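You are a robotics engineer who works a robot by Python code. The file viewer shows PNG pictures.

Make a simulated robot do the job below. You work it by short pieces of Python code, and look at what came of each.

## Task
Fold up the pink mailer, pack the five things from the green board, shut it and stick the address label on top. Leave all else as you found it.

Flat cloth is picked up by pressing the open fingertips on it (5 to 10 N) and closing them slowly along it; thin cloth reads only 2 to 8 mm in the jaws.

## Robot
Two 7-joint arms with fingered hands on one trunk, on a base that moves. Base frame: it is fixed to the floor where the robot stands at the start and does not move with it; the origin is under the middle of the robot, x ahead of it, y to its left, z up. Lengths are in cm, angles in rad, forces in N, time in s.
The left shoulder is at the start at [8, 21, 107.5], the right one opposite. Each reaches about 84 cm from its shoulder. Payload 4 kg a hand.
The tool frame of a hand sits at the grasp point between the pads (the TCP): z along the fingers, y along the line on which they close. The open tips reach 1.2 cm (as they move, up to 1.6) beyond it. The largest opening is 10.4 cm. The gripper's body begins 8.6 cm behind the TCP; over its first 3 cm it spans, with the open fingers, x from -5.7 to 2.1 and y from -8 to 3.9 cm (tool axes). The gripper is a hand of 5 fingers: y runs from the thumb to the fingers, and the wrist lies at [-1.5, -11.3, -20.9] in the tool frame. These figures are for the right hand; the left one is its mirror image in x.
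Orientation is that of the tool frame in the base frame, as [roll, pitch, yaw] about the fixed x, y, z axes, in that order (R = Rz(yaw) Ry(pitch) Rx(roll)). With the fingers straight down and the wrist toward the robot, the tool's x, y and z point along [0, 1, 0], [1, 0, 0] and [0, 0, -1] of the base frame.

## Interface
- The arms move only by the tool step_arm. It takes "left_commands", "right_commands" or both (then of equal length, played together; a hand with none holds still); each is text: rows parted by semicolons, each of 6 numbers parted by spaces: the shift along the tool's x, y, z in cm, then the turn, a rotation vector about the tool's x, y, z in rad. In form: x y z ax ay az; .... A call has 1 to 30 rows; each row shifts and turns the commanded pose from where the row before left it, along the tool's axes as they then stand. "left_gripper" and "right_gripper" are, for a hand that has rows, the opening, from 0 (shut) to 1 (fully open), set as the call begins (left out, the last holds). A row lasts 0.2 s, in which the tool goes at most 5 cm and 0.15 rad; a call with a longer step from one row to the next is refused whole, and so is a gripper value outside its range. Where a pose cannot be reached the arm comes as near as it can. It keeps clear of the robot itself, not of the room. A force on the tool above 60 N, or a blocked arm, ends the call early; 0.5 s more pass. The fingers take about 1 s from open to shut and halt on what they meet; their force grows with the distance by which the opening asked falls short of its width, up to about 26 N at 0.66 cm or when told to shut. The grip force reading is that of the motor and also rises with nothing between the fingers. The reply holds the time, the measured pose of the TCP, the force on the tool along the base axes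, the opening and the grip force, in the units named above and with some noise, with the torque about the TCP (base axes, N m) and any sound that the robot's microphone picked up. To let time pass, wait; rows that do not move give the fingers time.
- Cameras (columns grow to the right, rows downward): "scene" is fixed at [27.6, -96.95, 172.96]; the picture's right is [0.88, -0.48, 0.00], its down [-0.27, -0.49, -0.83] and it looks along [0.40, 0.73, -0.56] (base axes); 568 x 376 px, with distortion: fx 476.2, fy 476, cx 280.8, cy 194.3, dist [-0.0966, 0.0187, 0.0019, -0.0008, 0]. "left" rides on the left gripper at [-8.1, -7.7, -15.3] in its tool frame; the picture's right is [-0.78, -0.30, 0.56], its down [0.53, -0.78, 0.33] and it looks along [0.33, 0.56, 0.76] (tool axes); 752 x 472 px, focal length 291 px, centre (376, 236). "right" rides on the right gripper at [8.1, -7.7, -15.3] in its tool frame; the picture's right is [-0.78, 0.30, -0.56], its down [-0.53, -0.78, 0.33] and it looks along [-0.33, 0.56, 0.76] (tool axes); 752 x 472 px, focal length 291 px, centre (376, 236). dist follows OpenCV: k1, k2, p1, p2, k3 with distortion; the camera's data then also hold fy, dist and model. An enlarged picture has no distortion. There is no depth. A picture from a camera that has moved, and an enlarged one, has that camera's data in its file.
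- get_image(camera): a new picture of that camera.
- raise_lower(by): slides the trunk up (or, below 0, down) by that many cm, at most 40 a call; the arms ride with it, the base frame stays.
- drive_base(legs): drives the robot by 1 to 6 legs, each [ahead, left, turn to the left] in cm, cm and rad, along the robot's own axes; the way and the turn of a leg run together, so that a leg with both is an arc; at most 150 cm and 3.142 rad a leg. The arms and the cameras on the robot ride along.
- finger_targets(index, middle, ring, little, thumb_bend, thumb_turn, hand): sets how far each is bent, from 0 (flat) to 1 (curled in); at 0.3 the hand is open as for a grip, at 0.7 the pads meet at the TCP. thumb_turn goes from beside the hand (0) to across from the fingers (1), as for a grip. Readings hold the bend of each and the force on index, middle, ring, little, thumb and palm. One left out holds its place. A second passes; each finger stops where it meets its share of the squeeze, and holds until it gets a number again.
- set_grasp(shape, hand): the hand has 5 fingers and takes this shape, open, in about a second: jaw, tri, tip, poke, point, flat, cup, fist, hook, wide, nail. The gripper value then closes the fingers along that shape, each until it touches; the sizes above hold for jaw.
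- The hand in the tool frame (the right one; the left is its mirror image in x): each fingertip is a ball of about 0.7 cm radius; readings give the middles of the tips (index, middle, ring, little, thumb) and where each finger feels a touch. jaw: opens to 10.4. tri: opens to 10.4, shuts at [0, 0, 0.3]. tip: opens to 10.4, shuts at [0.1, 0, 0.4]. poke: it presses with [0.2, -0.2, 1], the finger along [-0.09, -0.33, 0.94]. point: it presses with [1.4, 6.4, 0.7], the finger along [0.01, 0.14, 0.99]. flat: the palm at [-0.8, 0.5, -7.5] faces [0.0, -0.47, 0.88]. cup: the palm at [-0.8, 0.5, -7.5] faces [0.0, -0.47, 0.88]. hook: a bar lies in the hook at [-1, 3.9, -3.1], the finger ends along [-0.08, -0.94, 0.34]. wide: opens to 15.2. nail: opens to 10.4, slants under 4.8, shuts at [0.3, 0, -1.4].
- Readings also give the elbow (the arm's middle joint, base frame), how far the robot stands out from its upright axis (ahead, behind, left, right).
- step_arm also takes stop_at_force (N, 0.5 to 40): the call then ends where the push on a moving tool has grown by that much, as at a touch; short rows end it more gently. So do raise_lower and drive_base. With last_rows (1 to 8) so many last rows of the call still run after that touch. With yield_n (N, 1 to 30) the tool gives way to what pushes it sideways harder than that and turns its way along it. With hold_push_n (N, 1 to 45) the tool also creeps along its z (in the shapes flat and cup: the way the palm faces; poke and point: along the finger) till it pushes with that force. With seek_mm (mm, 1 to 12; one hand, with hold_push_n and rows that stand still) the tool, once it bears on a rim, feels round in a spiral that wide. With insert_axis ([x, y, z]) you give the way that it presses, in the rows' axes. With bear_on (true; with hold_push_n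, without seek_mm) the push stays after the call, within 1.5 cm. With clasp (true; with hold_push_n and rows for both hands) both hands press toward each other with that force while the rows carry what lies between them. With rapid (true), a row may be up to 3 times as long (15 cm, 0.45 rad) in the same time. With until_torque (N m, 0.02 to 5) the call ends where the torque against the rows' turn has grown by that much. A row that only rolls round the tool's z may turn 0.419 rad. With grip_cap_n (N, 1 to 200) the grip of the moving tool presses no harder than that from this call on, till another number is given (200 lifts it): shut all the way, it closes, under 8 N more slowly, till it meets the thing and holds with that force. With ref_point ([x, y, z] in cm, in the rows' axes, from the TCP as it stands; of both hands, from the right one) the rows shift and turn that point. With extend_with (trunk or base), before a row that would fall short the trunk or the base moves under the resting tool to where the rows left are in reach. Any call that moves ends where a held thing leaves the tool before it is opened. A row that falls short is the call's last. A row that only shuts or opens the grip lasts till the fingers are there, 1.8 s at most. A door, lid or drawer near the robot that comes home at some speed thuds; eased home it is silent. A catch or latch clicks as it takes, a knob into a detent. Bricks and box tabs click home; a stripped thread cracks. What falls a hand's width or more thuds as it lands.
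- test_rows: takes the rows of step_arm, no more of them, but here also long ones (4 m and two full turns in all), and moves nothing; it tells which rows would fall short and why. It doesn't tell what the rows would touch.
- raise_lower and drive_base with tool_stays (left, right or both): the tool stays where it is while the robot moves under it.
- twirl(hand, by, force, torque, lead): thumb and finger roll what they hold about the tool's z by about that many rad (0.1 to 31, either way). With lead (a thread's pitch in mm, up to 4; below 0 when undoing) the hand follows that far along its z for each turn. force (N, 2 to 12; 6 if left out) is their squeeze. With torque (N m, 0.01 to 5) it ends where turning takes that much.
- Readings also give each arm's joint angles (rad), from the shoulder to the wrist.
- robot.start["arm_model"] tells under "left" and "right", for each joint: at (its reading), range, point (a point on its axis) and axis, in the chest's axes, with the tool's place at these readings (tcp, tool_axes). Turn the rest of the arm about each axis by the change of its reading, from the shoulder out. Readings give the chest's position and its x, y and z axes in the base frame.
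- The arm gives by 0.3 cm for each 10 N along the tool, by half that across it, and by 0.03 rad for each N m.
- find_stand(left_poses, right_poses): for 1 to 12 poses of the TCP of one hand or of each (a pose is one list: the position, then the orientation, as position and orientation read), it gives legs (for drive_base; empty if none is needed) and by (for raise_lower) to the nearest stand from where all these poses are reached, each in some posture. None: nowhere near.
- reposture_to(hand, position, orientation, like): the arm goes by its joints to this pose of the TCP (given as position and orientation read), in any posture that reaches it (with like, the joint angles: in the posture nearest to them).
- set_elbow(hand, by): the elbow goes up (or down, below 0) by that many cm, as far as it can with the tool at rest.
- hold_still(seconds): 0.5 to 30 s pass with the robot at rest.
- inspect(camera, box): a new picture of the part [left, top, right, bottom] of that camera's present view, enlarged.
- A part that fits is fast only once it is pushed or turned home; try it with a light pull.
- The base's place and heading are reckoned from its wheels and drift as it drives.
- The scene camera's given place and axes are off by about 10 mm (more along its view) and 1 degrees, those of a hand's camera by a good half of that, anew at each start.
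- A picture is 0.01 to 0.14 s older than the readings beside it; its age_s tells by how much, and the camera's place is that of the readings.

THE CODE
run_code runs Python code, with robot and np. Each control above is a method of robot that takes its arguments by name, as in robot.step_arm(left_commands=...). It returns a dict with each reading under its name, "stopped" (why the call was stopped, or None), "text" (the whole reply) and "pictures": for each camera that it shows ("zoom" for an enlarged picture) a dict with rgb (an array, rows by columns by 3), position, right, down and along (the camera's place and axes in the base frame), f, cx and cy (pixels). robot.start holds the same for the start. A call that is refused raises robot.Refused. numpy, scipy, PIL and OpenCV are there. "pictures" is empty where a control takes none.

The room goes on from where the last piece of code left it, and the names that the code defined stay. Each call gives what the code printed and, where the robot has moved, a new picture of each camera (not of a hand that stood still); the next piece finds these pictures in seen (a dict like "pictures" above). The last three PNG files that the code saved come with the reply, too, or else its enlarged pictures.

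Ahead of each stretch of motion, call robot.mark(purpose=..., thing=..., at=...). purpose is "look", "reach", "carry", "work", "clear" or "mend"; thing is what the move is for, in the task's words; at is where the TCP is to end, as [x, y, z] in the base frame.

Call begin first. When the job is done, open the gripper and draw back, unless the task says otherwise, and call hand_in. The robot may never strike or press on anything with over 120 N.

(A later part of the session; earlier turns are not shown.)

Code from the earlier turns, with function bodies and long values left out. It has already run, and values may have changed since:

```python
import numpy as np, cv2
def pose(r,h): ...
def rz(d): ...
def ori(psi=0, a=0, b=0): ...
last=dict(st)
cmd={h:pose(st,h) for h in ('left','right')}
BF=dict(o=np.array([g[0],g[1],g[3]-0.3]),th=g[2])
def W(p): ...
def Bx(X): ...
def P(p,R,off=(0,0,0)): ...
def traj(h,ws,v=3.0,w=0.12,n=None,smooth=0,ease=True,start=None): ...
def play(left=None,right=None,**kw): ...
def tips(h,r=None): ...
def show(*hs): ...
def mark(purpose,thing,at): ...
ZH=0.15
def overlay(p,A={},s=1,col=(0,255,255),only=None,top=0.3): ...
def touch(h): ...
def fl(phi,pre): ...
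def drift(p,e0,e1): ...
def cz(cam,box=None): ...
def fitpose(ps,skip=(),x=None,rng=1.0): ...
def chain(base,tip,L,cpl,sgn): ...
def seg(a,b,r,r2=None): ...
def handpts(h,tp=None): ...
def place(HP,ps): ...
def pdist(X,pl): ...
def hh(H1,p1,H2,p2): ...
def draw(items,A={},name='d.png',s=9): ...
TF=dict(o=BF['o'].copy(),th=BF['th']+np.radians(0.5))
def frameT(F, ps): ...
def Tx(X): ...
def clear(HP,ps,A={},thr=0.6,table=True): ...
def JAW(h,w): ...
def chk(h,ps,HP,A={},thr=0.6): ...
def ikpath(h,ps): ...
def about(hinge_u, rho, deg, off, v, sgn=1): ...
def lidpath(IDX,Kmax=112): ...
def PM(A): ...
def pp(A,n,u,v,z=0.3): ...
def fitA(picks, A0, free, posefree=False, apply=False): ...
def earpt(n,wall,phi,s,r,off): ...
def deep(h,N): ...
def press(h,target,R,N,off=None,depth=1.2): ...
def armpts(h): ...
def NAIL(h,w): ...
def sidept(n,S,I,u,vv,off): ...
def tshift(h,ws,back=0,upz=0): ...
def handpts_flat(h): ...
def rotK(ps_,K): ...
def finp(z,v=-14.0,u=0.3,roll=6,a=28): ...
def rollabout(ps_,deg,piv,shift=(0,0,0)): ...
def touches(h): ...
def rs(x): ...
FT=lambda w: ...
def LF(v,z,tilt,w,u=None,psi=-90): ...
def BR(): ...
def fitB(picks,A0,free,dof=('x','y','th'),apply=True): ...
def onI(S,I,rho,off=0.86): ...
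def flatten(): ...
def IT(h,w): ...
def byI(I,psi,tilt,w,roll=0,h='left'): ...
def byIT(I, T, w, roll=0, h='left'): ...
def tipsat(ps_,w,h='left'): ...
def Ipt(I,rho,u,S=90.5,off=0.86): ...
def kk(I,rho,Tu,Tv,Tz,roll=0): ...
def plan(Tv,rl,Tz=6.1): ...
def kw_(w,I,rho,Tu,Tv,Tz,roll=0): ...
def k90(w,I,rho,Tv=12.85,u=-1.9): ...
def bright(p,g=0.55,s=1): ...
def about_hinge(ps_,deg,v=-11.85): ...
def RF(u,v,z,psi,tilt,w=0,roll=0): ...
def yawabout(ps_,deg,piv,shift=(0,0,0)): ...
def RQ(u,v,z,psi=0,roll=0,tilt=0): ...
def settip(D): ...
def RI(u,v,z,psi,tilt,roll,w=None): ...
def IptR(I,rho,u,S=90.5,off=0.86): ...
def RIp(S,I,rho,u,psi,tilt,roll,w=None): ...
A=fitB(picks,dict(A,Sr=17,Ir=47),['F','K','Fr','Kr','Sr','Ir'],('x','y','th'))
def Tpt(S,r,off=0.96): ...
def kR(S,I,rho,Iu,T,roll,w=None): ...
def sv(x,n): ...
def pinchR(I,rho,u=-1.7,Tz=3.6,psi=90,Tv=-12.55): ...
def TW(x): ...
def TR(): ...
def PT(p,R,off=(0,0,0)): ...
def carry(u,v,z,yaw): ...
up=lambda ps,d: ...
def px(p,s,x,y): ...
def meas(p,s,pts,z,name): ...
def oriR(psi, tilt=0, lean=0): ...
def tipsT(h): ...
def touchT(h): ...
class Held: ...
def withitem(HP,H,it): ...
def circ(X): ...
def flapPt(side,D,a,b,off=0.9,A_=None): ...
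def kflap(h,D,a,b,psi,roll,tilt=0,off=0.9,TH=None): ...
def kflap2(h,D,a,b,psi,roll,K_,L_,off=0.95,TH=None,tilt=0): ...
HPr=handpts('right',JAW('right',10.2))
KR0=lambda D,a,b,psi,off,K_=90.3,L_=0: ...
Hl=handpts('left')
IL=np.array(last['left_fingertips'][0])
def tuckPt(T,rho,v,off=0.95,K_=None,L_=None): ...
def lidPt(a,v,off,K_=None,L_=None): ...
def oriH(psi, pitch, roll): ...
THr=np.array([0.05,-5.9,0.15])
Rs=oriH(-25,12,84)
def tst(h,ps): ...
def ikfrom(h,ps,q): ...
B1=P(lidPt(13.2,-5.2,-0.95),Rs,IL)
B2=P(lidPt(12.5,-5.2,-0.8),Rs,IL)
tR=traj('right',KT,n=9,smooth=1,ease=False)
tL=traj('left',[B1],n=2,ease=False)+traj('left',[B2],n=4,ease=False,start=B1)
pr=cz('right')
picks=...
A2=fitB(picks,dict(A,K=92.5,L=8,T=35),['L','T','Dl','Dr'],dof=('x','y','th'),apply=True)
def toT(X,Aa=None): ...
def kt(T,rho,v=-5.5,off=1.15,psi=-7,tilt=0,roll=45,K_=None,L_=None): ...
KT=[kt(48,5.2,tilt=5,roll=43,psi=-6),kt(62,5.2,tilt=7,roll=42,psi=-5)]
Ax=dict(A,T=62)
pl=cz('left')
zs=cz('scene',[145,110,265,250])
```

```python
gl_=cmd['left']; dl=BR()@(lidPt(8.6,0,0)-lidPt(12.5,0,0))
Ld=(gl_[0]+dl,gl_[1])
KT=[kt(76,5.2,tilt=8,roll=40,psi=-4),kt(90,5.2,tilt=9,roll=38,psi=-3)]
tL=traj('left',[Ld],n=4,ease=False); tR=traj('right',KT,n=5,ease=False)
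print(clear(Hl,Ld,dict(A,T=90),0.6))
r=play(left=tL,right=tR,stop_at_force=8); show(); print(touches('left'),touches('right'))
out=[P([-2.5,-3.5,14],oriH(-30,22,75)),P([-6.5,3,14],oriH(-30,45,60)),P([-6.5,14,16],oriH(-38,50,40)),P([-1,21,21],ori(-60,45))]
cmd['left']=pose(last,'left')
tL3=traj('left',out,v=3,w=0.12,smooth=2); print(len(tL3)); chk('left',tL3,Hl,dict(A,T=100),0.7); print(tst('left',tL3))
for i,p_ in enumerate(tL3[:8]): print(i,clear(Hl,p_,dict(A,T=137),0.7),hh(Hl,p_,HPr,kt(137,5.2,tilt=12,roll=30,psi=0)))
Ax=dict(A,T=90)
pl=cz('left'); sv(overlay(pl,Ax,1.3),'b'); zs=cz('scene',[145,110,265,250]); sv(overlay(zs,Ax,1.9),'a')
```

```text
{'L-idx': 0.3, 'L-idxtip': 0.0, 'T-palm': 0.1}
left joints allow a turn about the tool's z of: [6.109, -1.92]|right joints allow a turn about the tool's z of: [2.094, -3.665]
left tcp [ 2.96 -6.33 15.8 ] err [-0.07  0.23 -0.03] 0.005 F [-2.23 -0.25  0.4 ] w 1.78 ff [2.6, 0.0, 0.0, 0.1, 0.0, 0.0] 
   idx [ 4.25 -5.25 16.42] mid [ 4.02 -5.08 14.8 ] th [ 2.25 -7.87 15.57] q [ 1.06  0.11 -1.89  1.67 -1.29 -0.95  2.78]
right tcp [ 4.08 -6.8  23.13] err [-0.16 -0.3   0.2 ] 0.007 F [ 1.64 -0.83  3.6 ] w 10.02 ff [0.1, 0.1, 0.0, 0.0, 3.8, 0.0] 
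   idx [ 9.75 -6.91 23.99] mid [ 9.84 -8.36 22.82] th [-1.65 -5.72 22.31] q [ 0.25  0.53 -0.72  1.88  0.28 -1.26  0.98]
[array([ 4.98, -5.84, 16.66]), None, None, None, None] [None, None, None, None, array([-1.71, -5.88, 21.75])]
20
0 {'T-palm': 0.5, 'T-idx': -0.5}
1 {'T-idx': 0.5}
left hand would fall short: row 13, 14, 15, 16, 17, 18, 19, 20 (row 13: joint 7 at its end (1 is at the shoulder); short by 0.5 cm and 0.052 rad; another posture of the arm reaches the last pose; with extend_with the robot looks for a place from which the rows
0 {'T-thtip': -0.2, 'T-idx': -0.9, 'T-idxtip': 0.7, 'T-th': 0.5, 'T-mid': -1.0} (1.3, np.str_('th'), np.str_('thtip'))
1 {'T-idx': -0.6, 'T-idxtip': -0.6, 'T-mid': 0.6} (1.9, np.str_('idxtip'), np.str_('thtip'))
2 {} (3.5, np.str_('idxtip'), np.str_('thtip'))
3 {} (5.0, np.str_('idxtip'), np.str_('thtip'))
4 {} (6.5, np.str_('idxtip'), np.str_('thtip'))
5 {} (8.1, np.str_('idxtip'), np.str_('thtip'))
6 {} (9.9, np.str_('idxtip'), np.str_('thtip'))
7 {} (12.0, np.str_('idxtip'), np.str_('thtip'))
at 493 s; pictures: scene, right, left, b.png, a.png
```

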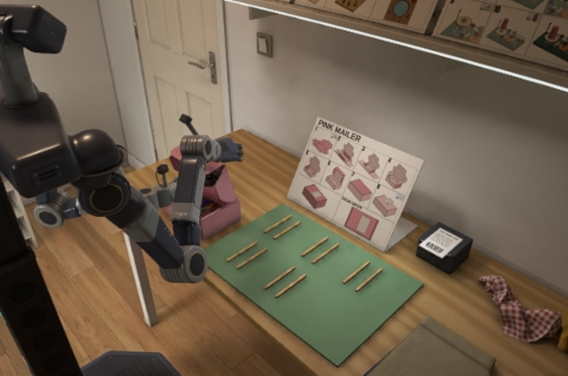

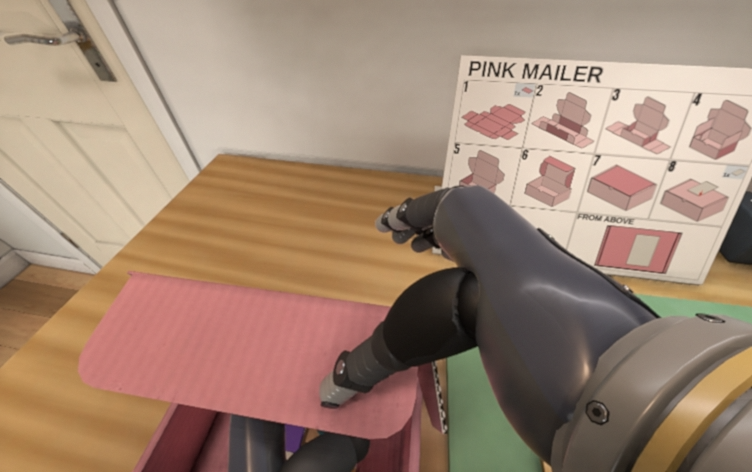

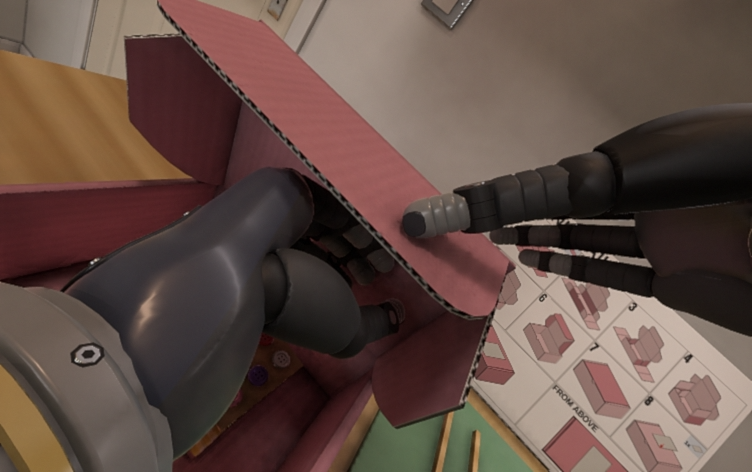

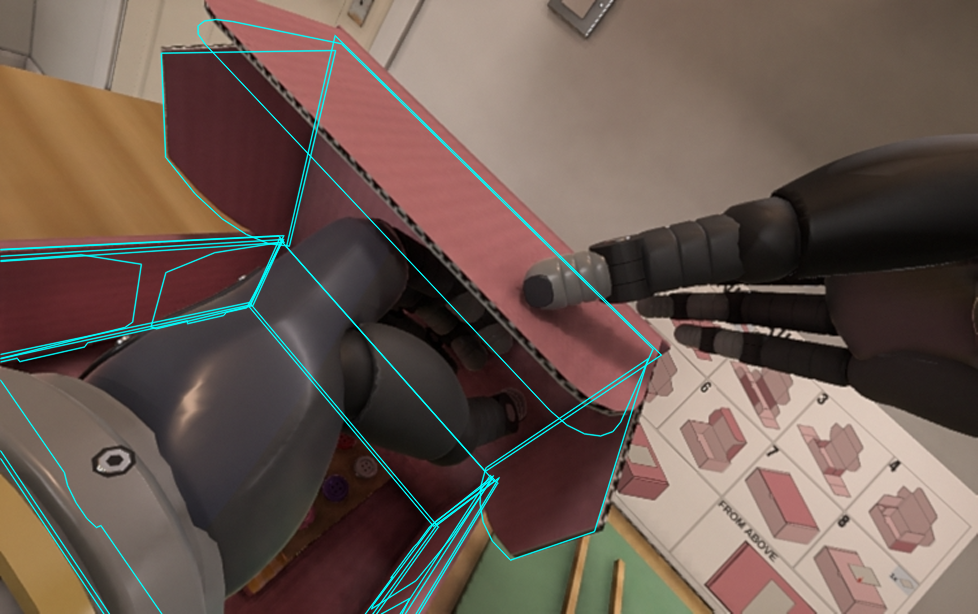

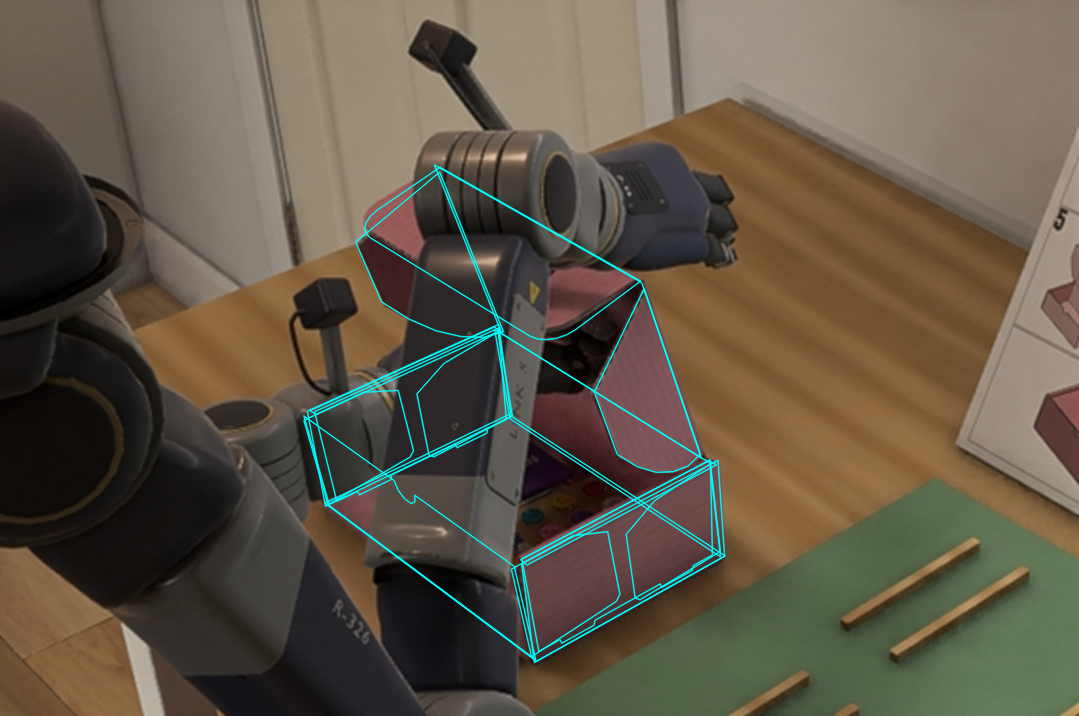

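```python
print(last['left_elbow'],Tx(last['left_elbow']))
alts={'a':[P([-2.5,-4,14.5],oriH(-28,18,70)),P([-6.5,1,14],oriH(-22,40,40)),P([-6.5,13,16],ori(-25,38,-12)),P([-1,21,21],ori(-58,45))],
'b':[P([-2.5,-4,14.5],oriH(-28,18,72)),P([-6.5,1,13.5],oriH(-15,50,50)),P([-6,14,15],ori(-15,25,-20)),P([0,22,19],ori(-35,30,-10)),P([0,20,22],ori(-58,45))],
'c':[P([-2.5,-4,14.5],oriH(-30,16,65)),P([-6.5,1,15],oriH(-35,25,30)),P([-6.5,13,18],ori(-48,52,-5)),P([-1,20,22],ori(-60,47))],
'd':[P([-2.5,-4,14.5],oriH(-35,16,68)),P([-6.5,1,15],oriH(-55,22,40)),P([-6.5,12,18],ori(-70,55,-5)),P([-1,19,22],ori(-75,50))]}
for nm,out in alts.items():
    tL3=traj('left',out,v=3,w=0.12,smooth=2); print(nm,len(tL3)); chk('left',tL3[2:],Hl,dict(A,T=100),0.7); print(tst('left',tL3))
```

```text
[23.36, 36.52, 91.81] [-44.54   2.92  13.83]
a 20
left hand would fall short: row 15, 16, 17, 18, 19, 20 (row 15: joint 3, 7 at its end (1 is at the shoulder); short by 1.2 cm and 0.07 rad; another posture of the arm reaches the last pose; with extend_with the robot looks for a place from which the rows are i
b 23
every row is in reach
c 19
0 {'T-idx': 0.5}
1 {'T-idx': 0.6}
9 {'T-ring': 0.6, 'T-ringtip': 0.6}
left hand would fall short: row 8, 9, 10, 11, 12, 13, 14, 15, 16, 17, 18, 19 (row 8: joint 3 at its end (1 is at the shoulder); short by 0.8 cm and 0.07 rad; another posture of the arm reaches the last pose; with extend_with the robot looks for a place from wh
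d 20
0 {'T-idx': 0.6}
1 {'T-idx': 0.6}
2 {'T-idx': 0.6}
7 {'T-ring': 0.5}
8 {'T-ring': 0.0}
9 {'T-ring': -0.2, 'T-ringtip': 0.3}
10 {'T-ring': -0.2, 'T-lit': 0.7, 'T-ringtip': -0.2}
11 {'T-ring': 0.0, 'T-ringtip': 0.0}
12 {'Dl-littip': 0.7}
left hand would fall short: row 7, 8, 9, 10, 11, 12, 13, 14, 15, 16, 17, 18, 19, 20 (row 7: joint 3, 7 at its end (1 is at the shoulder); short by 0.4 cm and 0.035 rad; another posture of the arm reaches the last pose; with extend_with the robot looks for a pl
at 493 s; pictures: scene
```

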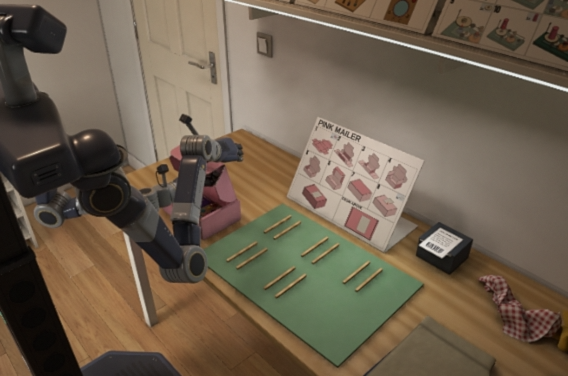

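```python
tL3=traj('left',alts['b'],v=3,w=0.12,smooth=2)
KT=[]
for T_,K_,L_,tl_,ro in ((102,92,10,10,35),(119,91.5,8.5,12,31),(136,91,7,14,27)):
    ps_=kt(T_,5.2,off=0.85,tilt=tl_,roll=ro,psi=-2,K_=K_,L_=L_); KT.append(ps_); print(T_,np.round(Bx(ps_[0]+ps_[1]@THr),1),clear(HPr,ps_,dict(A,T=T_,K=K_,L=L_),0.7))
mark('work','tuck flap of the mailer',KT[-1][0])
r=play(left=tL3[:5]); show('right'); print(touches('right'))
fr=np.array(last['right_ft_force'])@BR()
zs=cz('scene',[145,110,265,250]); sv(overlay(zs,dict(A,T=87),1.9),'a'); pl=cz('left'); sv(overlay(pl,dict(A,T=87),1.3),'b')
```

```text
102 [-0.8 -5.5 21. ] {'T-thtip': -0.3}
119 [ 0.3 -5.5 19.8] {'T-thtip': -0.3}
136 [ 1.7 -5.5 18.8] {'T-thtip': -0.3}
left joints allow a turn about the tool's z of: [2.793, -2.618]
right tcp [ 4.1  -6.57 22.97] err [-0.14 -0.07  0.04] 0.008 F [0.06 1.84 3.5 ] w 10.02 ff [0.0, 0.1, 0.0, 0.0, 2.8, 0.0] 
   idx [ 9.77 -6.68 23.82] mid [ 9.86 -8.14 22.65] th [-2.03 -5.68 22.22] q [ 0.25  0.53 -0.72  1.88  0.28 -1.26  0.98]
[None, None, None, None, array([-1.9 , -5.73, 21.72])]
at 495 s; pictures: scene, left, a.png, b.png
```

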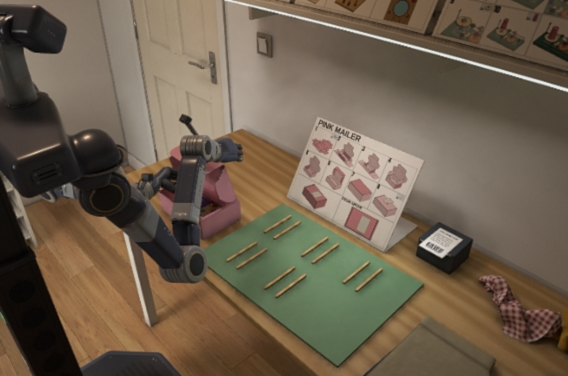

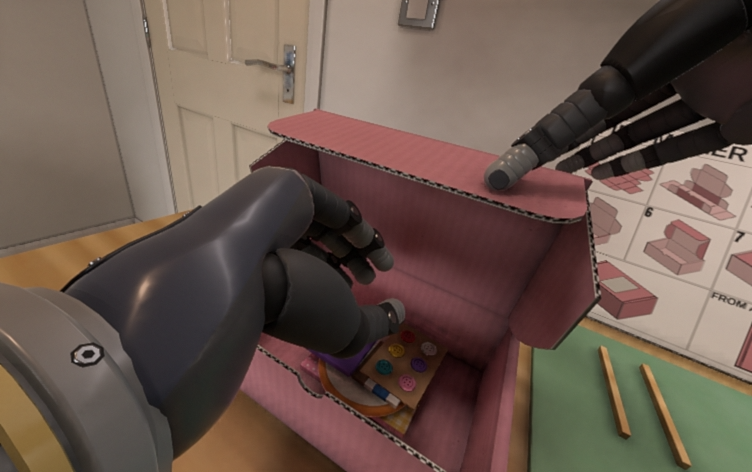

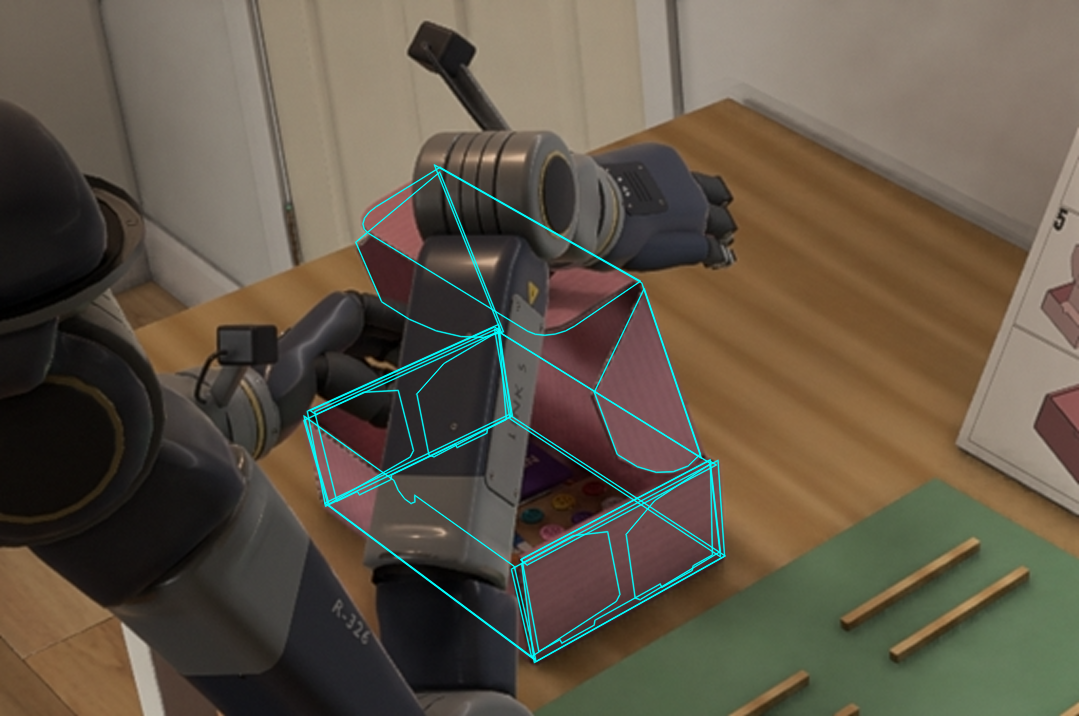

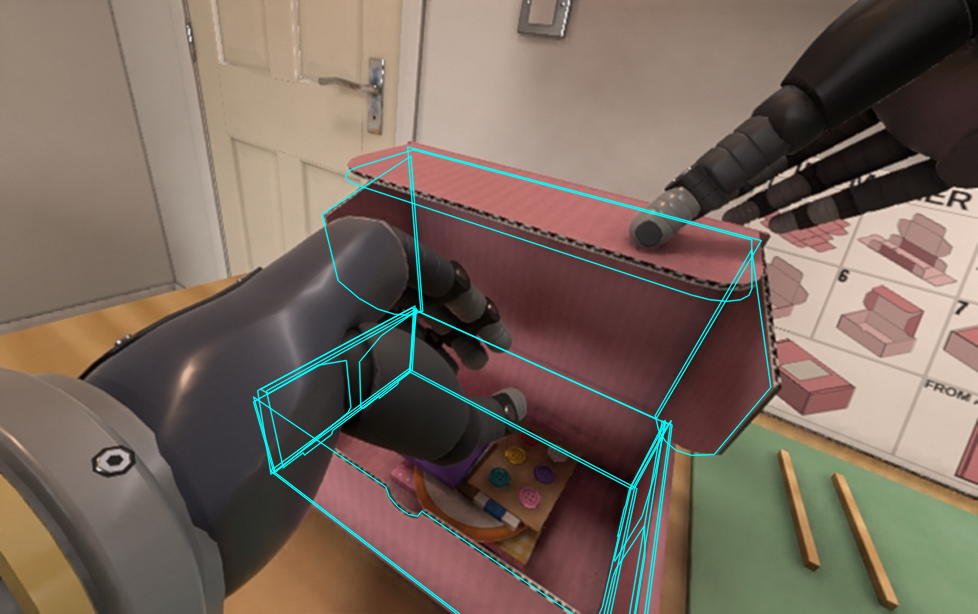

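```python
zz=cz('left',[460,270,590,380]); sv(bright(zz,0.6,1.3),'c')
tR=traj('right',KT,n=8,smooth=1)
r=play(left=tL3[5:],right=tR); show(); print(touches('right'))
Ax=dict(A,T=134,K=91,L=7)
zs=cz('scene',[145,110,265,250]); sv(overlay(zs,Ax,1.9),'a'); pl=cz('left'); sv(overlay(pl,Ax,1.3),'b')
```

```text
left joints allow a turn about the tool's z of: [6.283, -1.396]|right joints allow a turn about the tool's z of: [1.396, -3.665]
left tcp [-0.43 20.17 22.22] err [-0.43  0.17  0.22] 0.004 F [-0.36  0.2   0.8 ] w 1.8 ff [0.0, 0.0, 0.0, 0.1, 0.1, 0.0] 
   idx [-0.11 18.67 23.14] mid [ 1.23 19.59 22.99] th [-0.96 21.01 20.83] q [ 1.54  1.11 -1.59  1.46 -0.58  1.05  1.57]
right tcp [ 7.23 -6.37 20.15] err [-0.13  0.09 -0.04] 0.008 F [-0.58  0.97  2.9 ] w 10.18 ff [0.0, 0.1, 0.0, 0.0, 2.4, 0.1] 
   idx [12.83 -6.41 21.38] mid [12.95 -8.07 20.52] th [ 1.01 -5.66 18.93] q [ 0.2   0.59 -0.8   1.75  0.1  -1.22  0.98]
[None, None, None, None, array([ 1.56, -5.68, 18.5 ])]
at 499 s; pictures: scene, right, left, c.png, a.png, b.png
```

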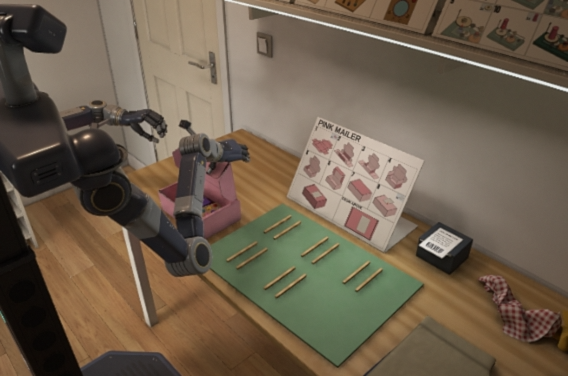

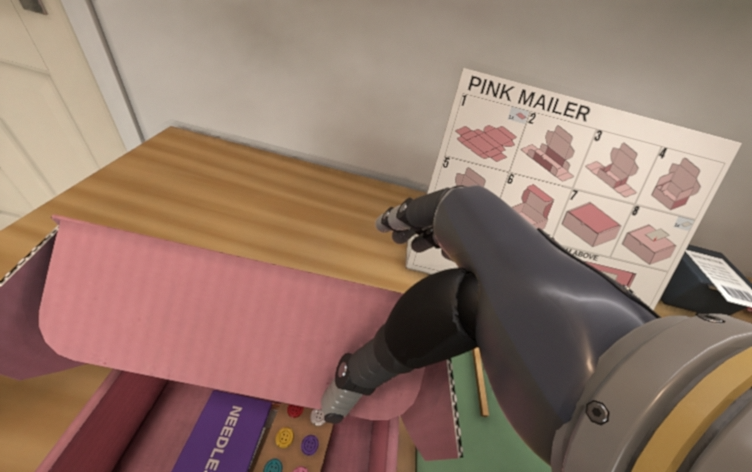

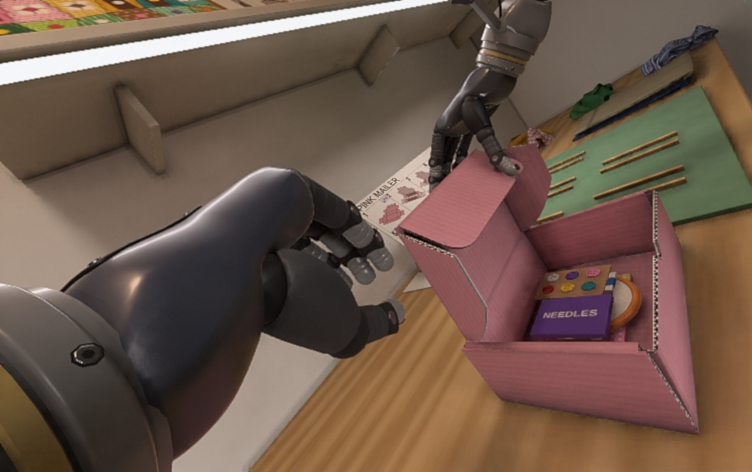

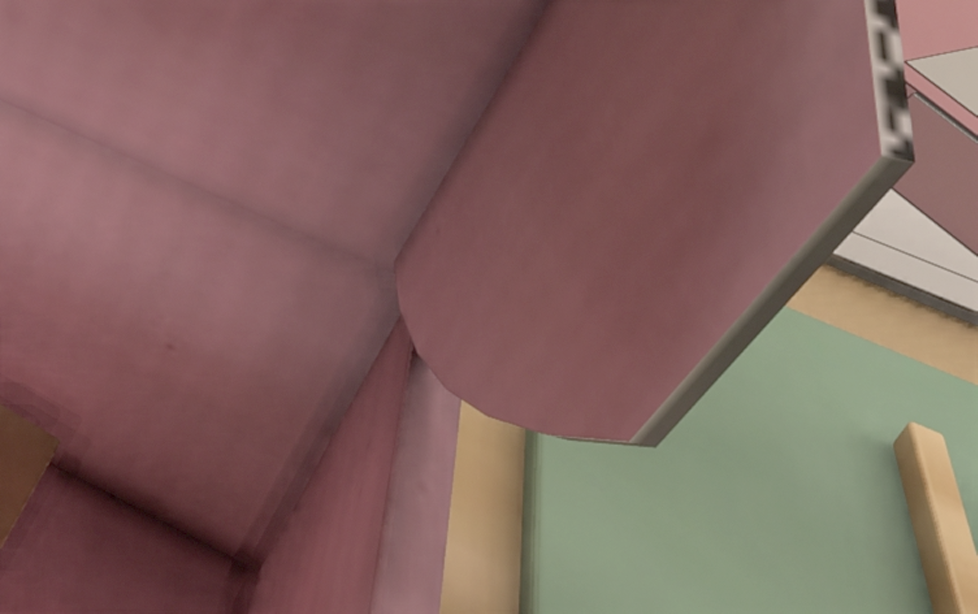

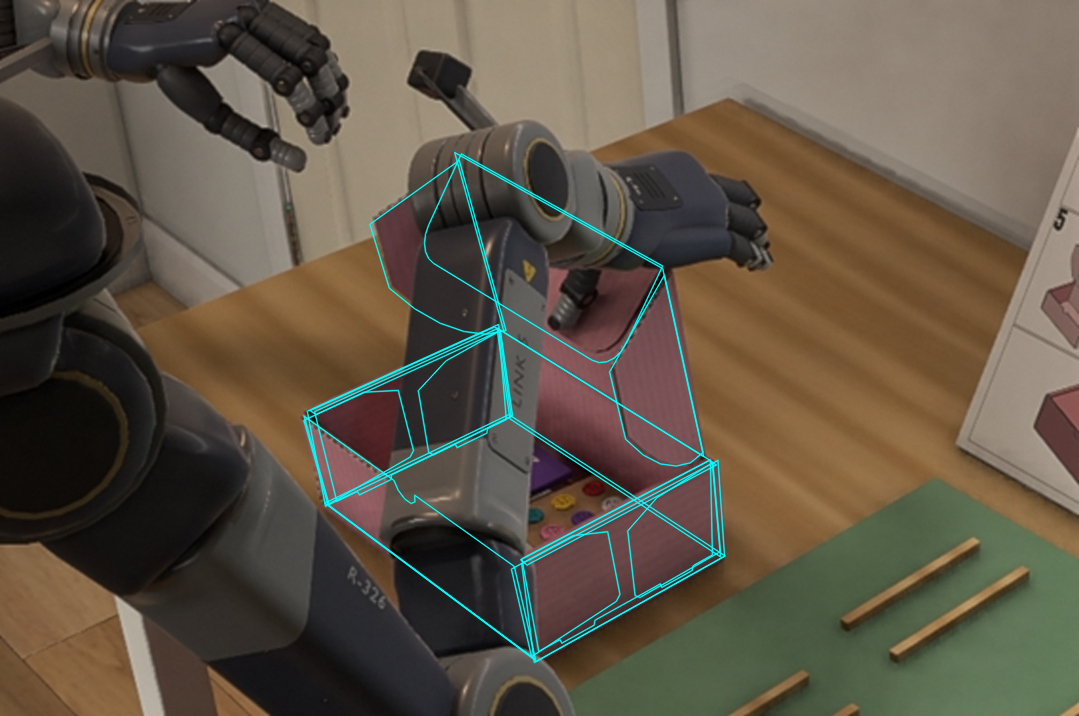

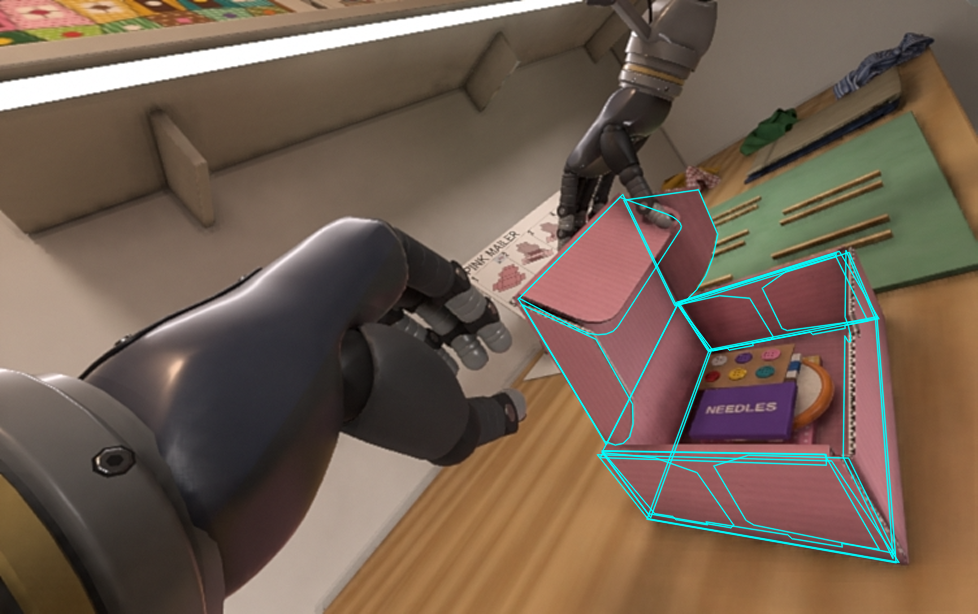

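```python
pr=cz('right')
picks=[(pl,1.3,'L',30.16,10.35,519,299),(pl,1.3,'L',30.16,-10.35,626,196),(pl,1.3,'Dl',27.11,17.44,592,336),(pl,1.3,'Dr',27.11,-17.44,699,190),(pl,1.3,'B',-7.72,11.9,906,560),(pl,1.3,'B',7.72,11.9,652,519),(pl,1.3,'F',-15.28,11.55,852,455),(pl,1.3,'F',-15.28,-11.55,852,248),
(pr,1,'L',30.16,10.35,57,217),(pr,1,'Dr',27.11,-17.44,461,458),(pr,1,'T',37.26,8.35,76,358),(pr,1,'T',37.26,-8.35,372,419),
(zs,1.9,'B',7.72,-11.9,723,559),(zs,1.9,'K',15.3,-11.55,719,461),(zs,1.9,'Dl',27.11,17.44,371,224),(zs,1.9,'Dr',27.11,-17.44,612,372),(zs,1.9,'F',-15.28,11.55,303,413),(zs,1.9,'B',-7.72,11.9,328,505)]
A2=fitB(picks,dict(A,K=91,L=5,T=127),['K','L','T','Dl','Dr','F'],dof=('x','y','th'),apply=True); A.update(A2); show()
def cornerPt(v,K_,L_,rad=0.75,ang=35):
    M=PM(dict(A,K=K_,L=L_))['L']; return (M@[30.16+rad*np.cos(np.radians(ang)),v,ZH-rad*np.sin(np.radians(ang)),1])[:3]
def cup(h,K_,L_,w,roll,a=11,b=3,D=94,rad=0.75,out=0,vI=7.8):
    s_=1 if h=='left' else -1
    I=cornerPt(s_*(vI+out),K_,L_,rad); T=flapPt('l' if h=='left' else 'r',D,a,b,0.95,dict(A,K=K_,L=L_))+[0,s_*out,0]
    return I,T
for h in ('left','right'):
    I,T=cup(h,91,4,0,0); print(h,I,T,np.linalg.norm(I-T))
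wc=5.0
for h in ('left','right'):
  for roll in (0,15,30):
    I,T=cup(h,91,4,0,0); ps_,x=byIT(I,T,wc,roll*(1 if h=='right' else -1),h)
    print(h,roll,np.round(x),np.round(tipsat(ps_,wc,h),1).tolist(),clear(handpts(h,JAW(h,wc)),ps_,dict(A,K=91,L=4,T=70,Dl=94,Dr=94),0.5))
```

```text
{'K': 87.4, 'L': 11.1, 'T': 132.4, 'Dl': 71.9, 'Dr': 74.2, 'F': 85.6} {'x': -0.24, 'y': -0.09, 'th': -0.33} res [0.2  0.64 0.26 0.09 0.32 0.26 0.16 0.06 0.33 0.25 0.15 0.38 0.08 0.14 0.14 0.07 0.33 0.44]
left tcp [-0.3  20.26 22.22] err [-0.43  0.17  0.22] 0.004 F [-0.36  0.19  0.8 ] w 1.8 ff [0.0, 0.0, 0.0, 0.1, 0.1, 0.0] 
   idx [ 0.02 18.76 23.14] mid [ 1.36 19.69 22.99] th [-0.84 21.1  20.83] q [ 1.54  1.11 -1.59  1.46 -0.58  1.05  1.57]
right tcp [ 7.51 -6.23 20.15] err [-0.13  0.08 -0.04] 0.008 F [-0.58  0.97  2.9 ] w 10.18 ff [0.0, 0.1, 0.0, 0.0, 2.4, 0.1] 
   idx [13.11 -6.24 21.38] mid [13.23 -7.9  20.52] th [ 1.29 -5.56 18.93] q [ 0.2   0.59 -0.8   1.75  0.1  -1.22  0.98]
left [ 6.6   7.8  23.25] [ 3.51 11.44 18.49] 6.74033584940981
right [ 6.6  -7.8  23.25] [  3.51 -11.44  18.49] 6.74033584940981
left 0 [-42.  46.] [[6.6, 7.8, 23.3], [7.8, 9.0, 23.2], [8.7, 10.4, 23.6], [9.0, 12.2, 24.6], [3.6, 11.3, 18.6]] {'L-idxtip': -0.1, 'T-idxtip': -0.1, 'Dl-thtip': -0.2}
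left 15 [-57.  46.] [[6.6, 7.8, 23.3], [8.0, 8.7, 22.8], [9.3, 9.8, 22.7], [10.3, 11.5, 23.3], [3.6, 11.3, 18.6]] {'L-idxtip': -0.1, 'T-idxtip': -0.1, 'Dl-thtip': -0.2}
left 30 [-75.  51.] [[6.6, 7.8, 23.3], [8.0, 8.1, 22.4], [9.5, 8.8, 21.9], [11.0, 10.3, 21.9], [3.6, 11.3, 18.6]] {'L-idxtip': -0.1, 'T-idxtip': -0.1, 'Dl-thtip': -0.2}
right 0 [42. 46.] [[6.6, -7.8, 23.3], [7.8, -9.0, 23.2], [8.7, -10.4, 23.6], [9.0, -12.2, 24.6], [3.6, -11.3, 18.6]] {'L-idxtip': -0.1, 'T-idxtip': -0.1, 'Dr-thtip': -0.2}
right 15 [57. 46.] [[6.6, -7.8, 23.3], [8.0, -8.7, 22.8], [9.3, -9.8, 22.7], [10.3, -11.5, 23.3], [3.6, -11.3, 18.6]] {'L-idxtip': -0.1, 'T-idxtip': -0.1, 'Dr-thtip': -0.2}
right 30 [75. 51.] [[6.6, -7.8, 23.3], [8.0, -8.1, 22.4], [9.5, -8.8, 21.9], [11.0, -10.3, 21.9], [3.6, -11.3, 18.6]] {'L-idxtip': -0.1, 'T-idxtip': -0.1, 'Dr-thtip': -0.2}
at 499 s; pictures: none, as the robot has not moved
```

```python
def cupP(h,K_,L_,roll=15,D=94,rad=0.75,out=0,dz=0,a=11,b=3,w=None):
    I,T=cup(h,K_,L_,0,0,a,b,D,rad,out); ps_,x=byIT(I+[0,0,dz],T+[0,0,dz],w or wc,roll*(1 if h=='right' else -1),h); return ps_
def swing(ps0,K0,L0,K_,L_):
    M=PM(dict(A,K=K_,L=L_))['L']@np.linalg.inv(PM(dict(A,K=K0,L=L0))['L']); p=Bx(ps0[0]); return (W((M@np.r_[p,1])[:3]),BR()@M[:3,:3]@BR().T@ps0[1])
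cmd['left']=pose(last,'left'); cmd['right']=pose(last,'right')
preL=cupP('left',89,5,out=3.3,dz=0.9); preR=cupP('right',89,5,out=3.3,dz=0.9)
rel=[kt(112,5.6,off=0.9,tilt=12,roll=29,psi=0,K_=88,L_=8),kt(88,5.4,off=1.0,tilt=12,roll=30,psi=4,K_=89,L_=6),kt(62,5.0,v=-7,off=1.5,tilt=14,roll=30,psi=10,K_=89,L_=5)]
tR1=traj('right',rel,v=2.2,w=0.12,smooth=2)
tR2=traj('right',[P([2.8,-14.5,25],ori(30,28,24),[0,-4,0.2]),up(cupP('right',89,5,out=4.2),2.5),preR],v=2.6,w=0.12,smooth=2,start=tR1[-1])
tL2=traj('left',[cupP('left',89,5,out=6.5,dz=1.2),preL],n=len(tR2),smooth=1)
Ac=dict(A,K=89,L=5,T=68)
print(len(tR1),len(tR2))
for i in range(len(tR2)):
    w_=max(5,10.2-1.6*i); c1=clear(handpts('right',JAW('right',w_)),tR2[i],Ac,0.6); c2=clear(handpts('left',JAW('left',5)),tL2[i],Ac,0.6)
    if c1 or c2: print(i,c1,c2)
C0={h:cupP(h,90,4) for h in ('left','right')}
for h,t_ in (('left',tL2),('right',tR1+tR2)):
    sw=[C0[h]]+[swing(C0[h],90,4,92,L_) for L_ in (10,20,30,40,50)]
    print(h,tst(h,t_+sw)); 
    for L_,p_ in zip((4,10,20,30,40,50),sw): print('  ',L_,clear(handpts(h,JAW(h,5)),p_,dict(A,K=92,L=L_,T=68,Dl=94,Dr=94),0.6),np.round(Bx(p_[0]+p_[1]@[0,-11.3,-20.9]),0))
print(hh(handpts('left',JAW('left',5)),C0['left'],handpts('right',JAW('right',5)),C0['right']))
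```

```text
5 9
0 {'T-thtip': 0.5} {}
1 {'T-thtip': 0.4} {}
left every row is in reach
   4 {'L-idxtip': 0.5, 'T-idxtip': 0.5, 'Dl-thtip': -0.2} [-6. 30. 28.]
   10 {'L-idxtip': -0.1, 'T-idxtip': -0.1, 'Dl-thtip': -0.2} [-8. 30. 26.]
   20 {'L-idxtip': -0.1, 'T-idxtip': -0.1, 'Dl-thtip': -0.2} [-11.  30.  22.]
   30 {'L-idxtip': -0.1, 'T-idxtip': -0.1, 'Dl-thtip': -0.2} [-14.  30.  19.]
   40 {'L-idxtip': -0.1, 'T-idxtip': -0.1, 'Dl-thtip': -0.2} [-15.  30.  15.]
   50 {'L-idxtip': -0.1, 'T-idxtip': -0.1, 'Dl-thtip': -0.2} [-16.  30.  11.]
right every row is in reach
   4 {'L-idxtip': 0.5, 'T-idxtip': 0.5, 'Dr-thtip': -0.2} [ -6. -30.  28.]
   10 {'L-idxtip': -0.1, 'T-idxtip': -0.1, 'Dr-thtip': -0.2} [ -8. -30.  26.]
   20 {'L-idxtip': -0.1, 'T-idxtip': -0.1, 'Dr-thtip': -0.2} [-11. -30.  22.]
   30 {'L-idxtip': -0.1, 'T-idxtip': -0.1, 'Dr-thtip': -0.2} [-14. -30.  19.]
   40 {'L-idxtip': -0.1, 'T-idxtip': -0.1, 'Dr-thtip': -0.2} [-15. -30.  15.]
   50 {'L-idxtip': -0.1, 'T-idxtip': -0.1, 'Dr-thtip': -0.2} [-16. -30.  11.]
(14.1, np.str_('idxtip'), np.str_('idxtip'))
at 499 s; pictures: scene
```

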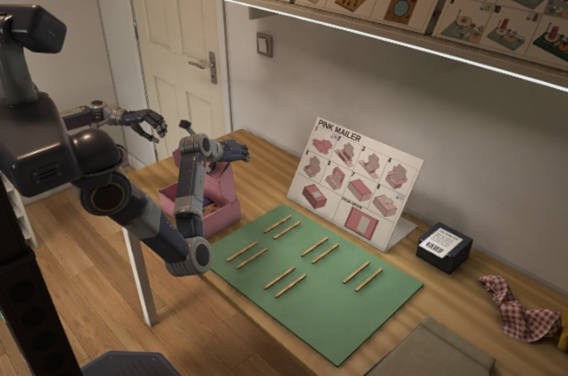

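```python
mark('clear','tuck flap of the mailer',tR1[-1][0])
r=play(right=tR1)
if not r['stopped']:
    mark('reach','lid and dust flaps of the mailer',preR[0])
    r=play(left=tL2,right=tR2,left_gripper=wc/10.4,right_gripper=wc/15.2)
show()
zs=cz('scene',[145,110,265,250]); sv(overlay(zs,Ac,1.9),'a'); pl=cz('left'); sv(overlay(pl,Ac,1.5),'b'); pr=cz('right'); sv(overlay(pr,Ac,1.5),'c')
```

```text
right joints allow a turn about the tool's z of: [1.222, -3.316]
left joints allow a turn about the tool's z of: [5.236, -1.047]|right joints allow a turn about the tool's z of: [3.316, -2.443]
left tcp [ 5.99 13.34 22.  ] err [ 0.21  0.1  -0.05] 0.005 F [-0.44  0.32  0.5 ] w 5.0 ff [0.1, 0.0, 0.0, 0.0, 0.1, 0.1] 
   idx [ 7.3  11.23 24.13] mid [ 8.77 12.09 23.67] th [ 4.25 14.75 19.51] q [ 1.25  1.13 -1.59  1.35 -0.5   0.87  1.78]
right tcp [  5.73 -13.44  21.98] err [-0.05 -0.2  -0.07] 0.010 F [-0.   -0.82  0.  ] w 5.02 ff [0.0, 0.0, 0.0, 0.0, 0.0, 0.0] 
   idx [  7.11 -11.32  24.08] mid [  8.42 -12.15  23.64] th [  3.99 -14.82  19.48] q [ 0.67  0.47 -0.7   1.56  1.51 -1.03 -0.82]
at 503 s; pictures: scene, right, left, a.png, b.png, c.png
```

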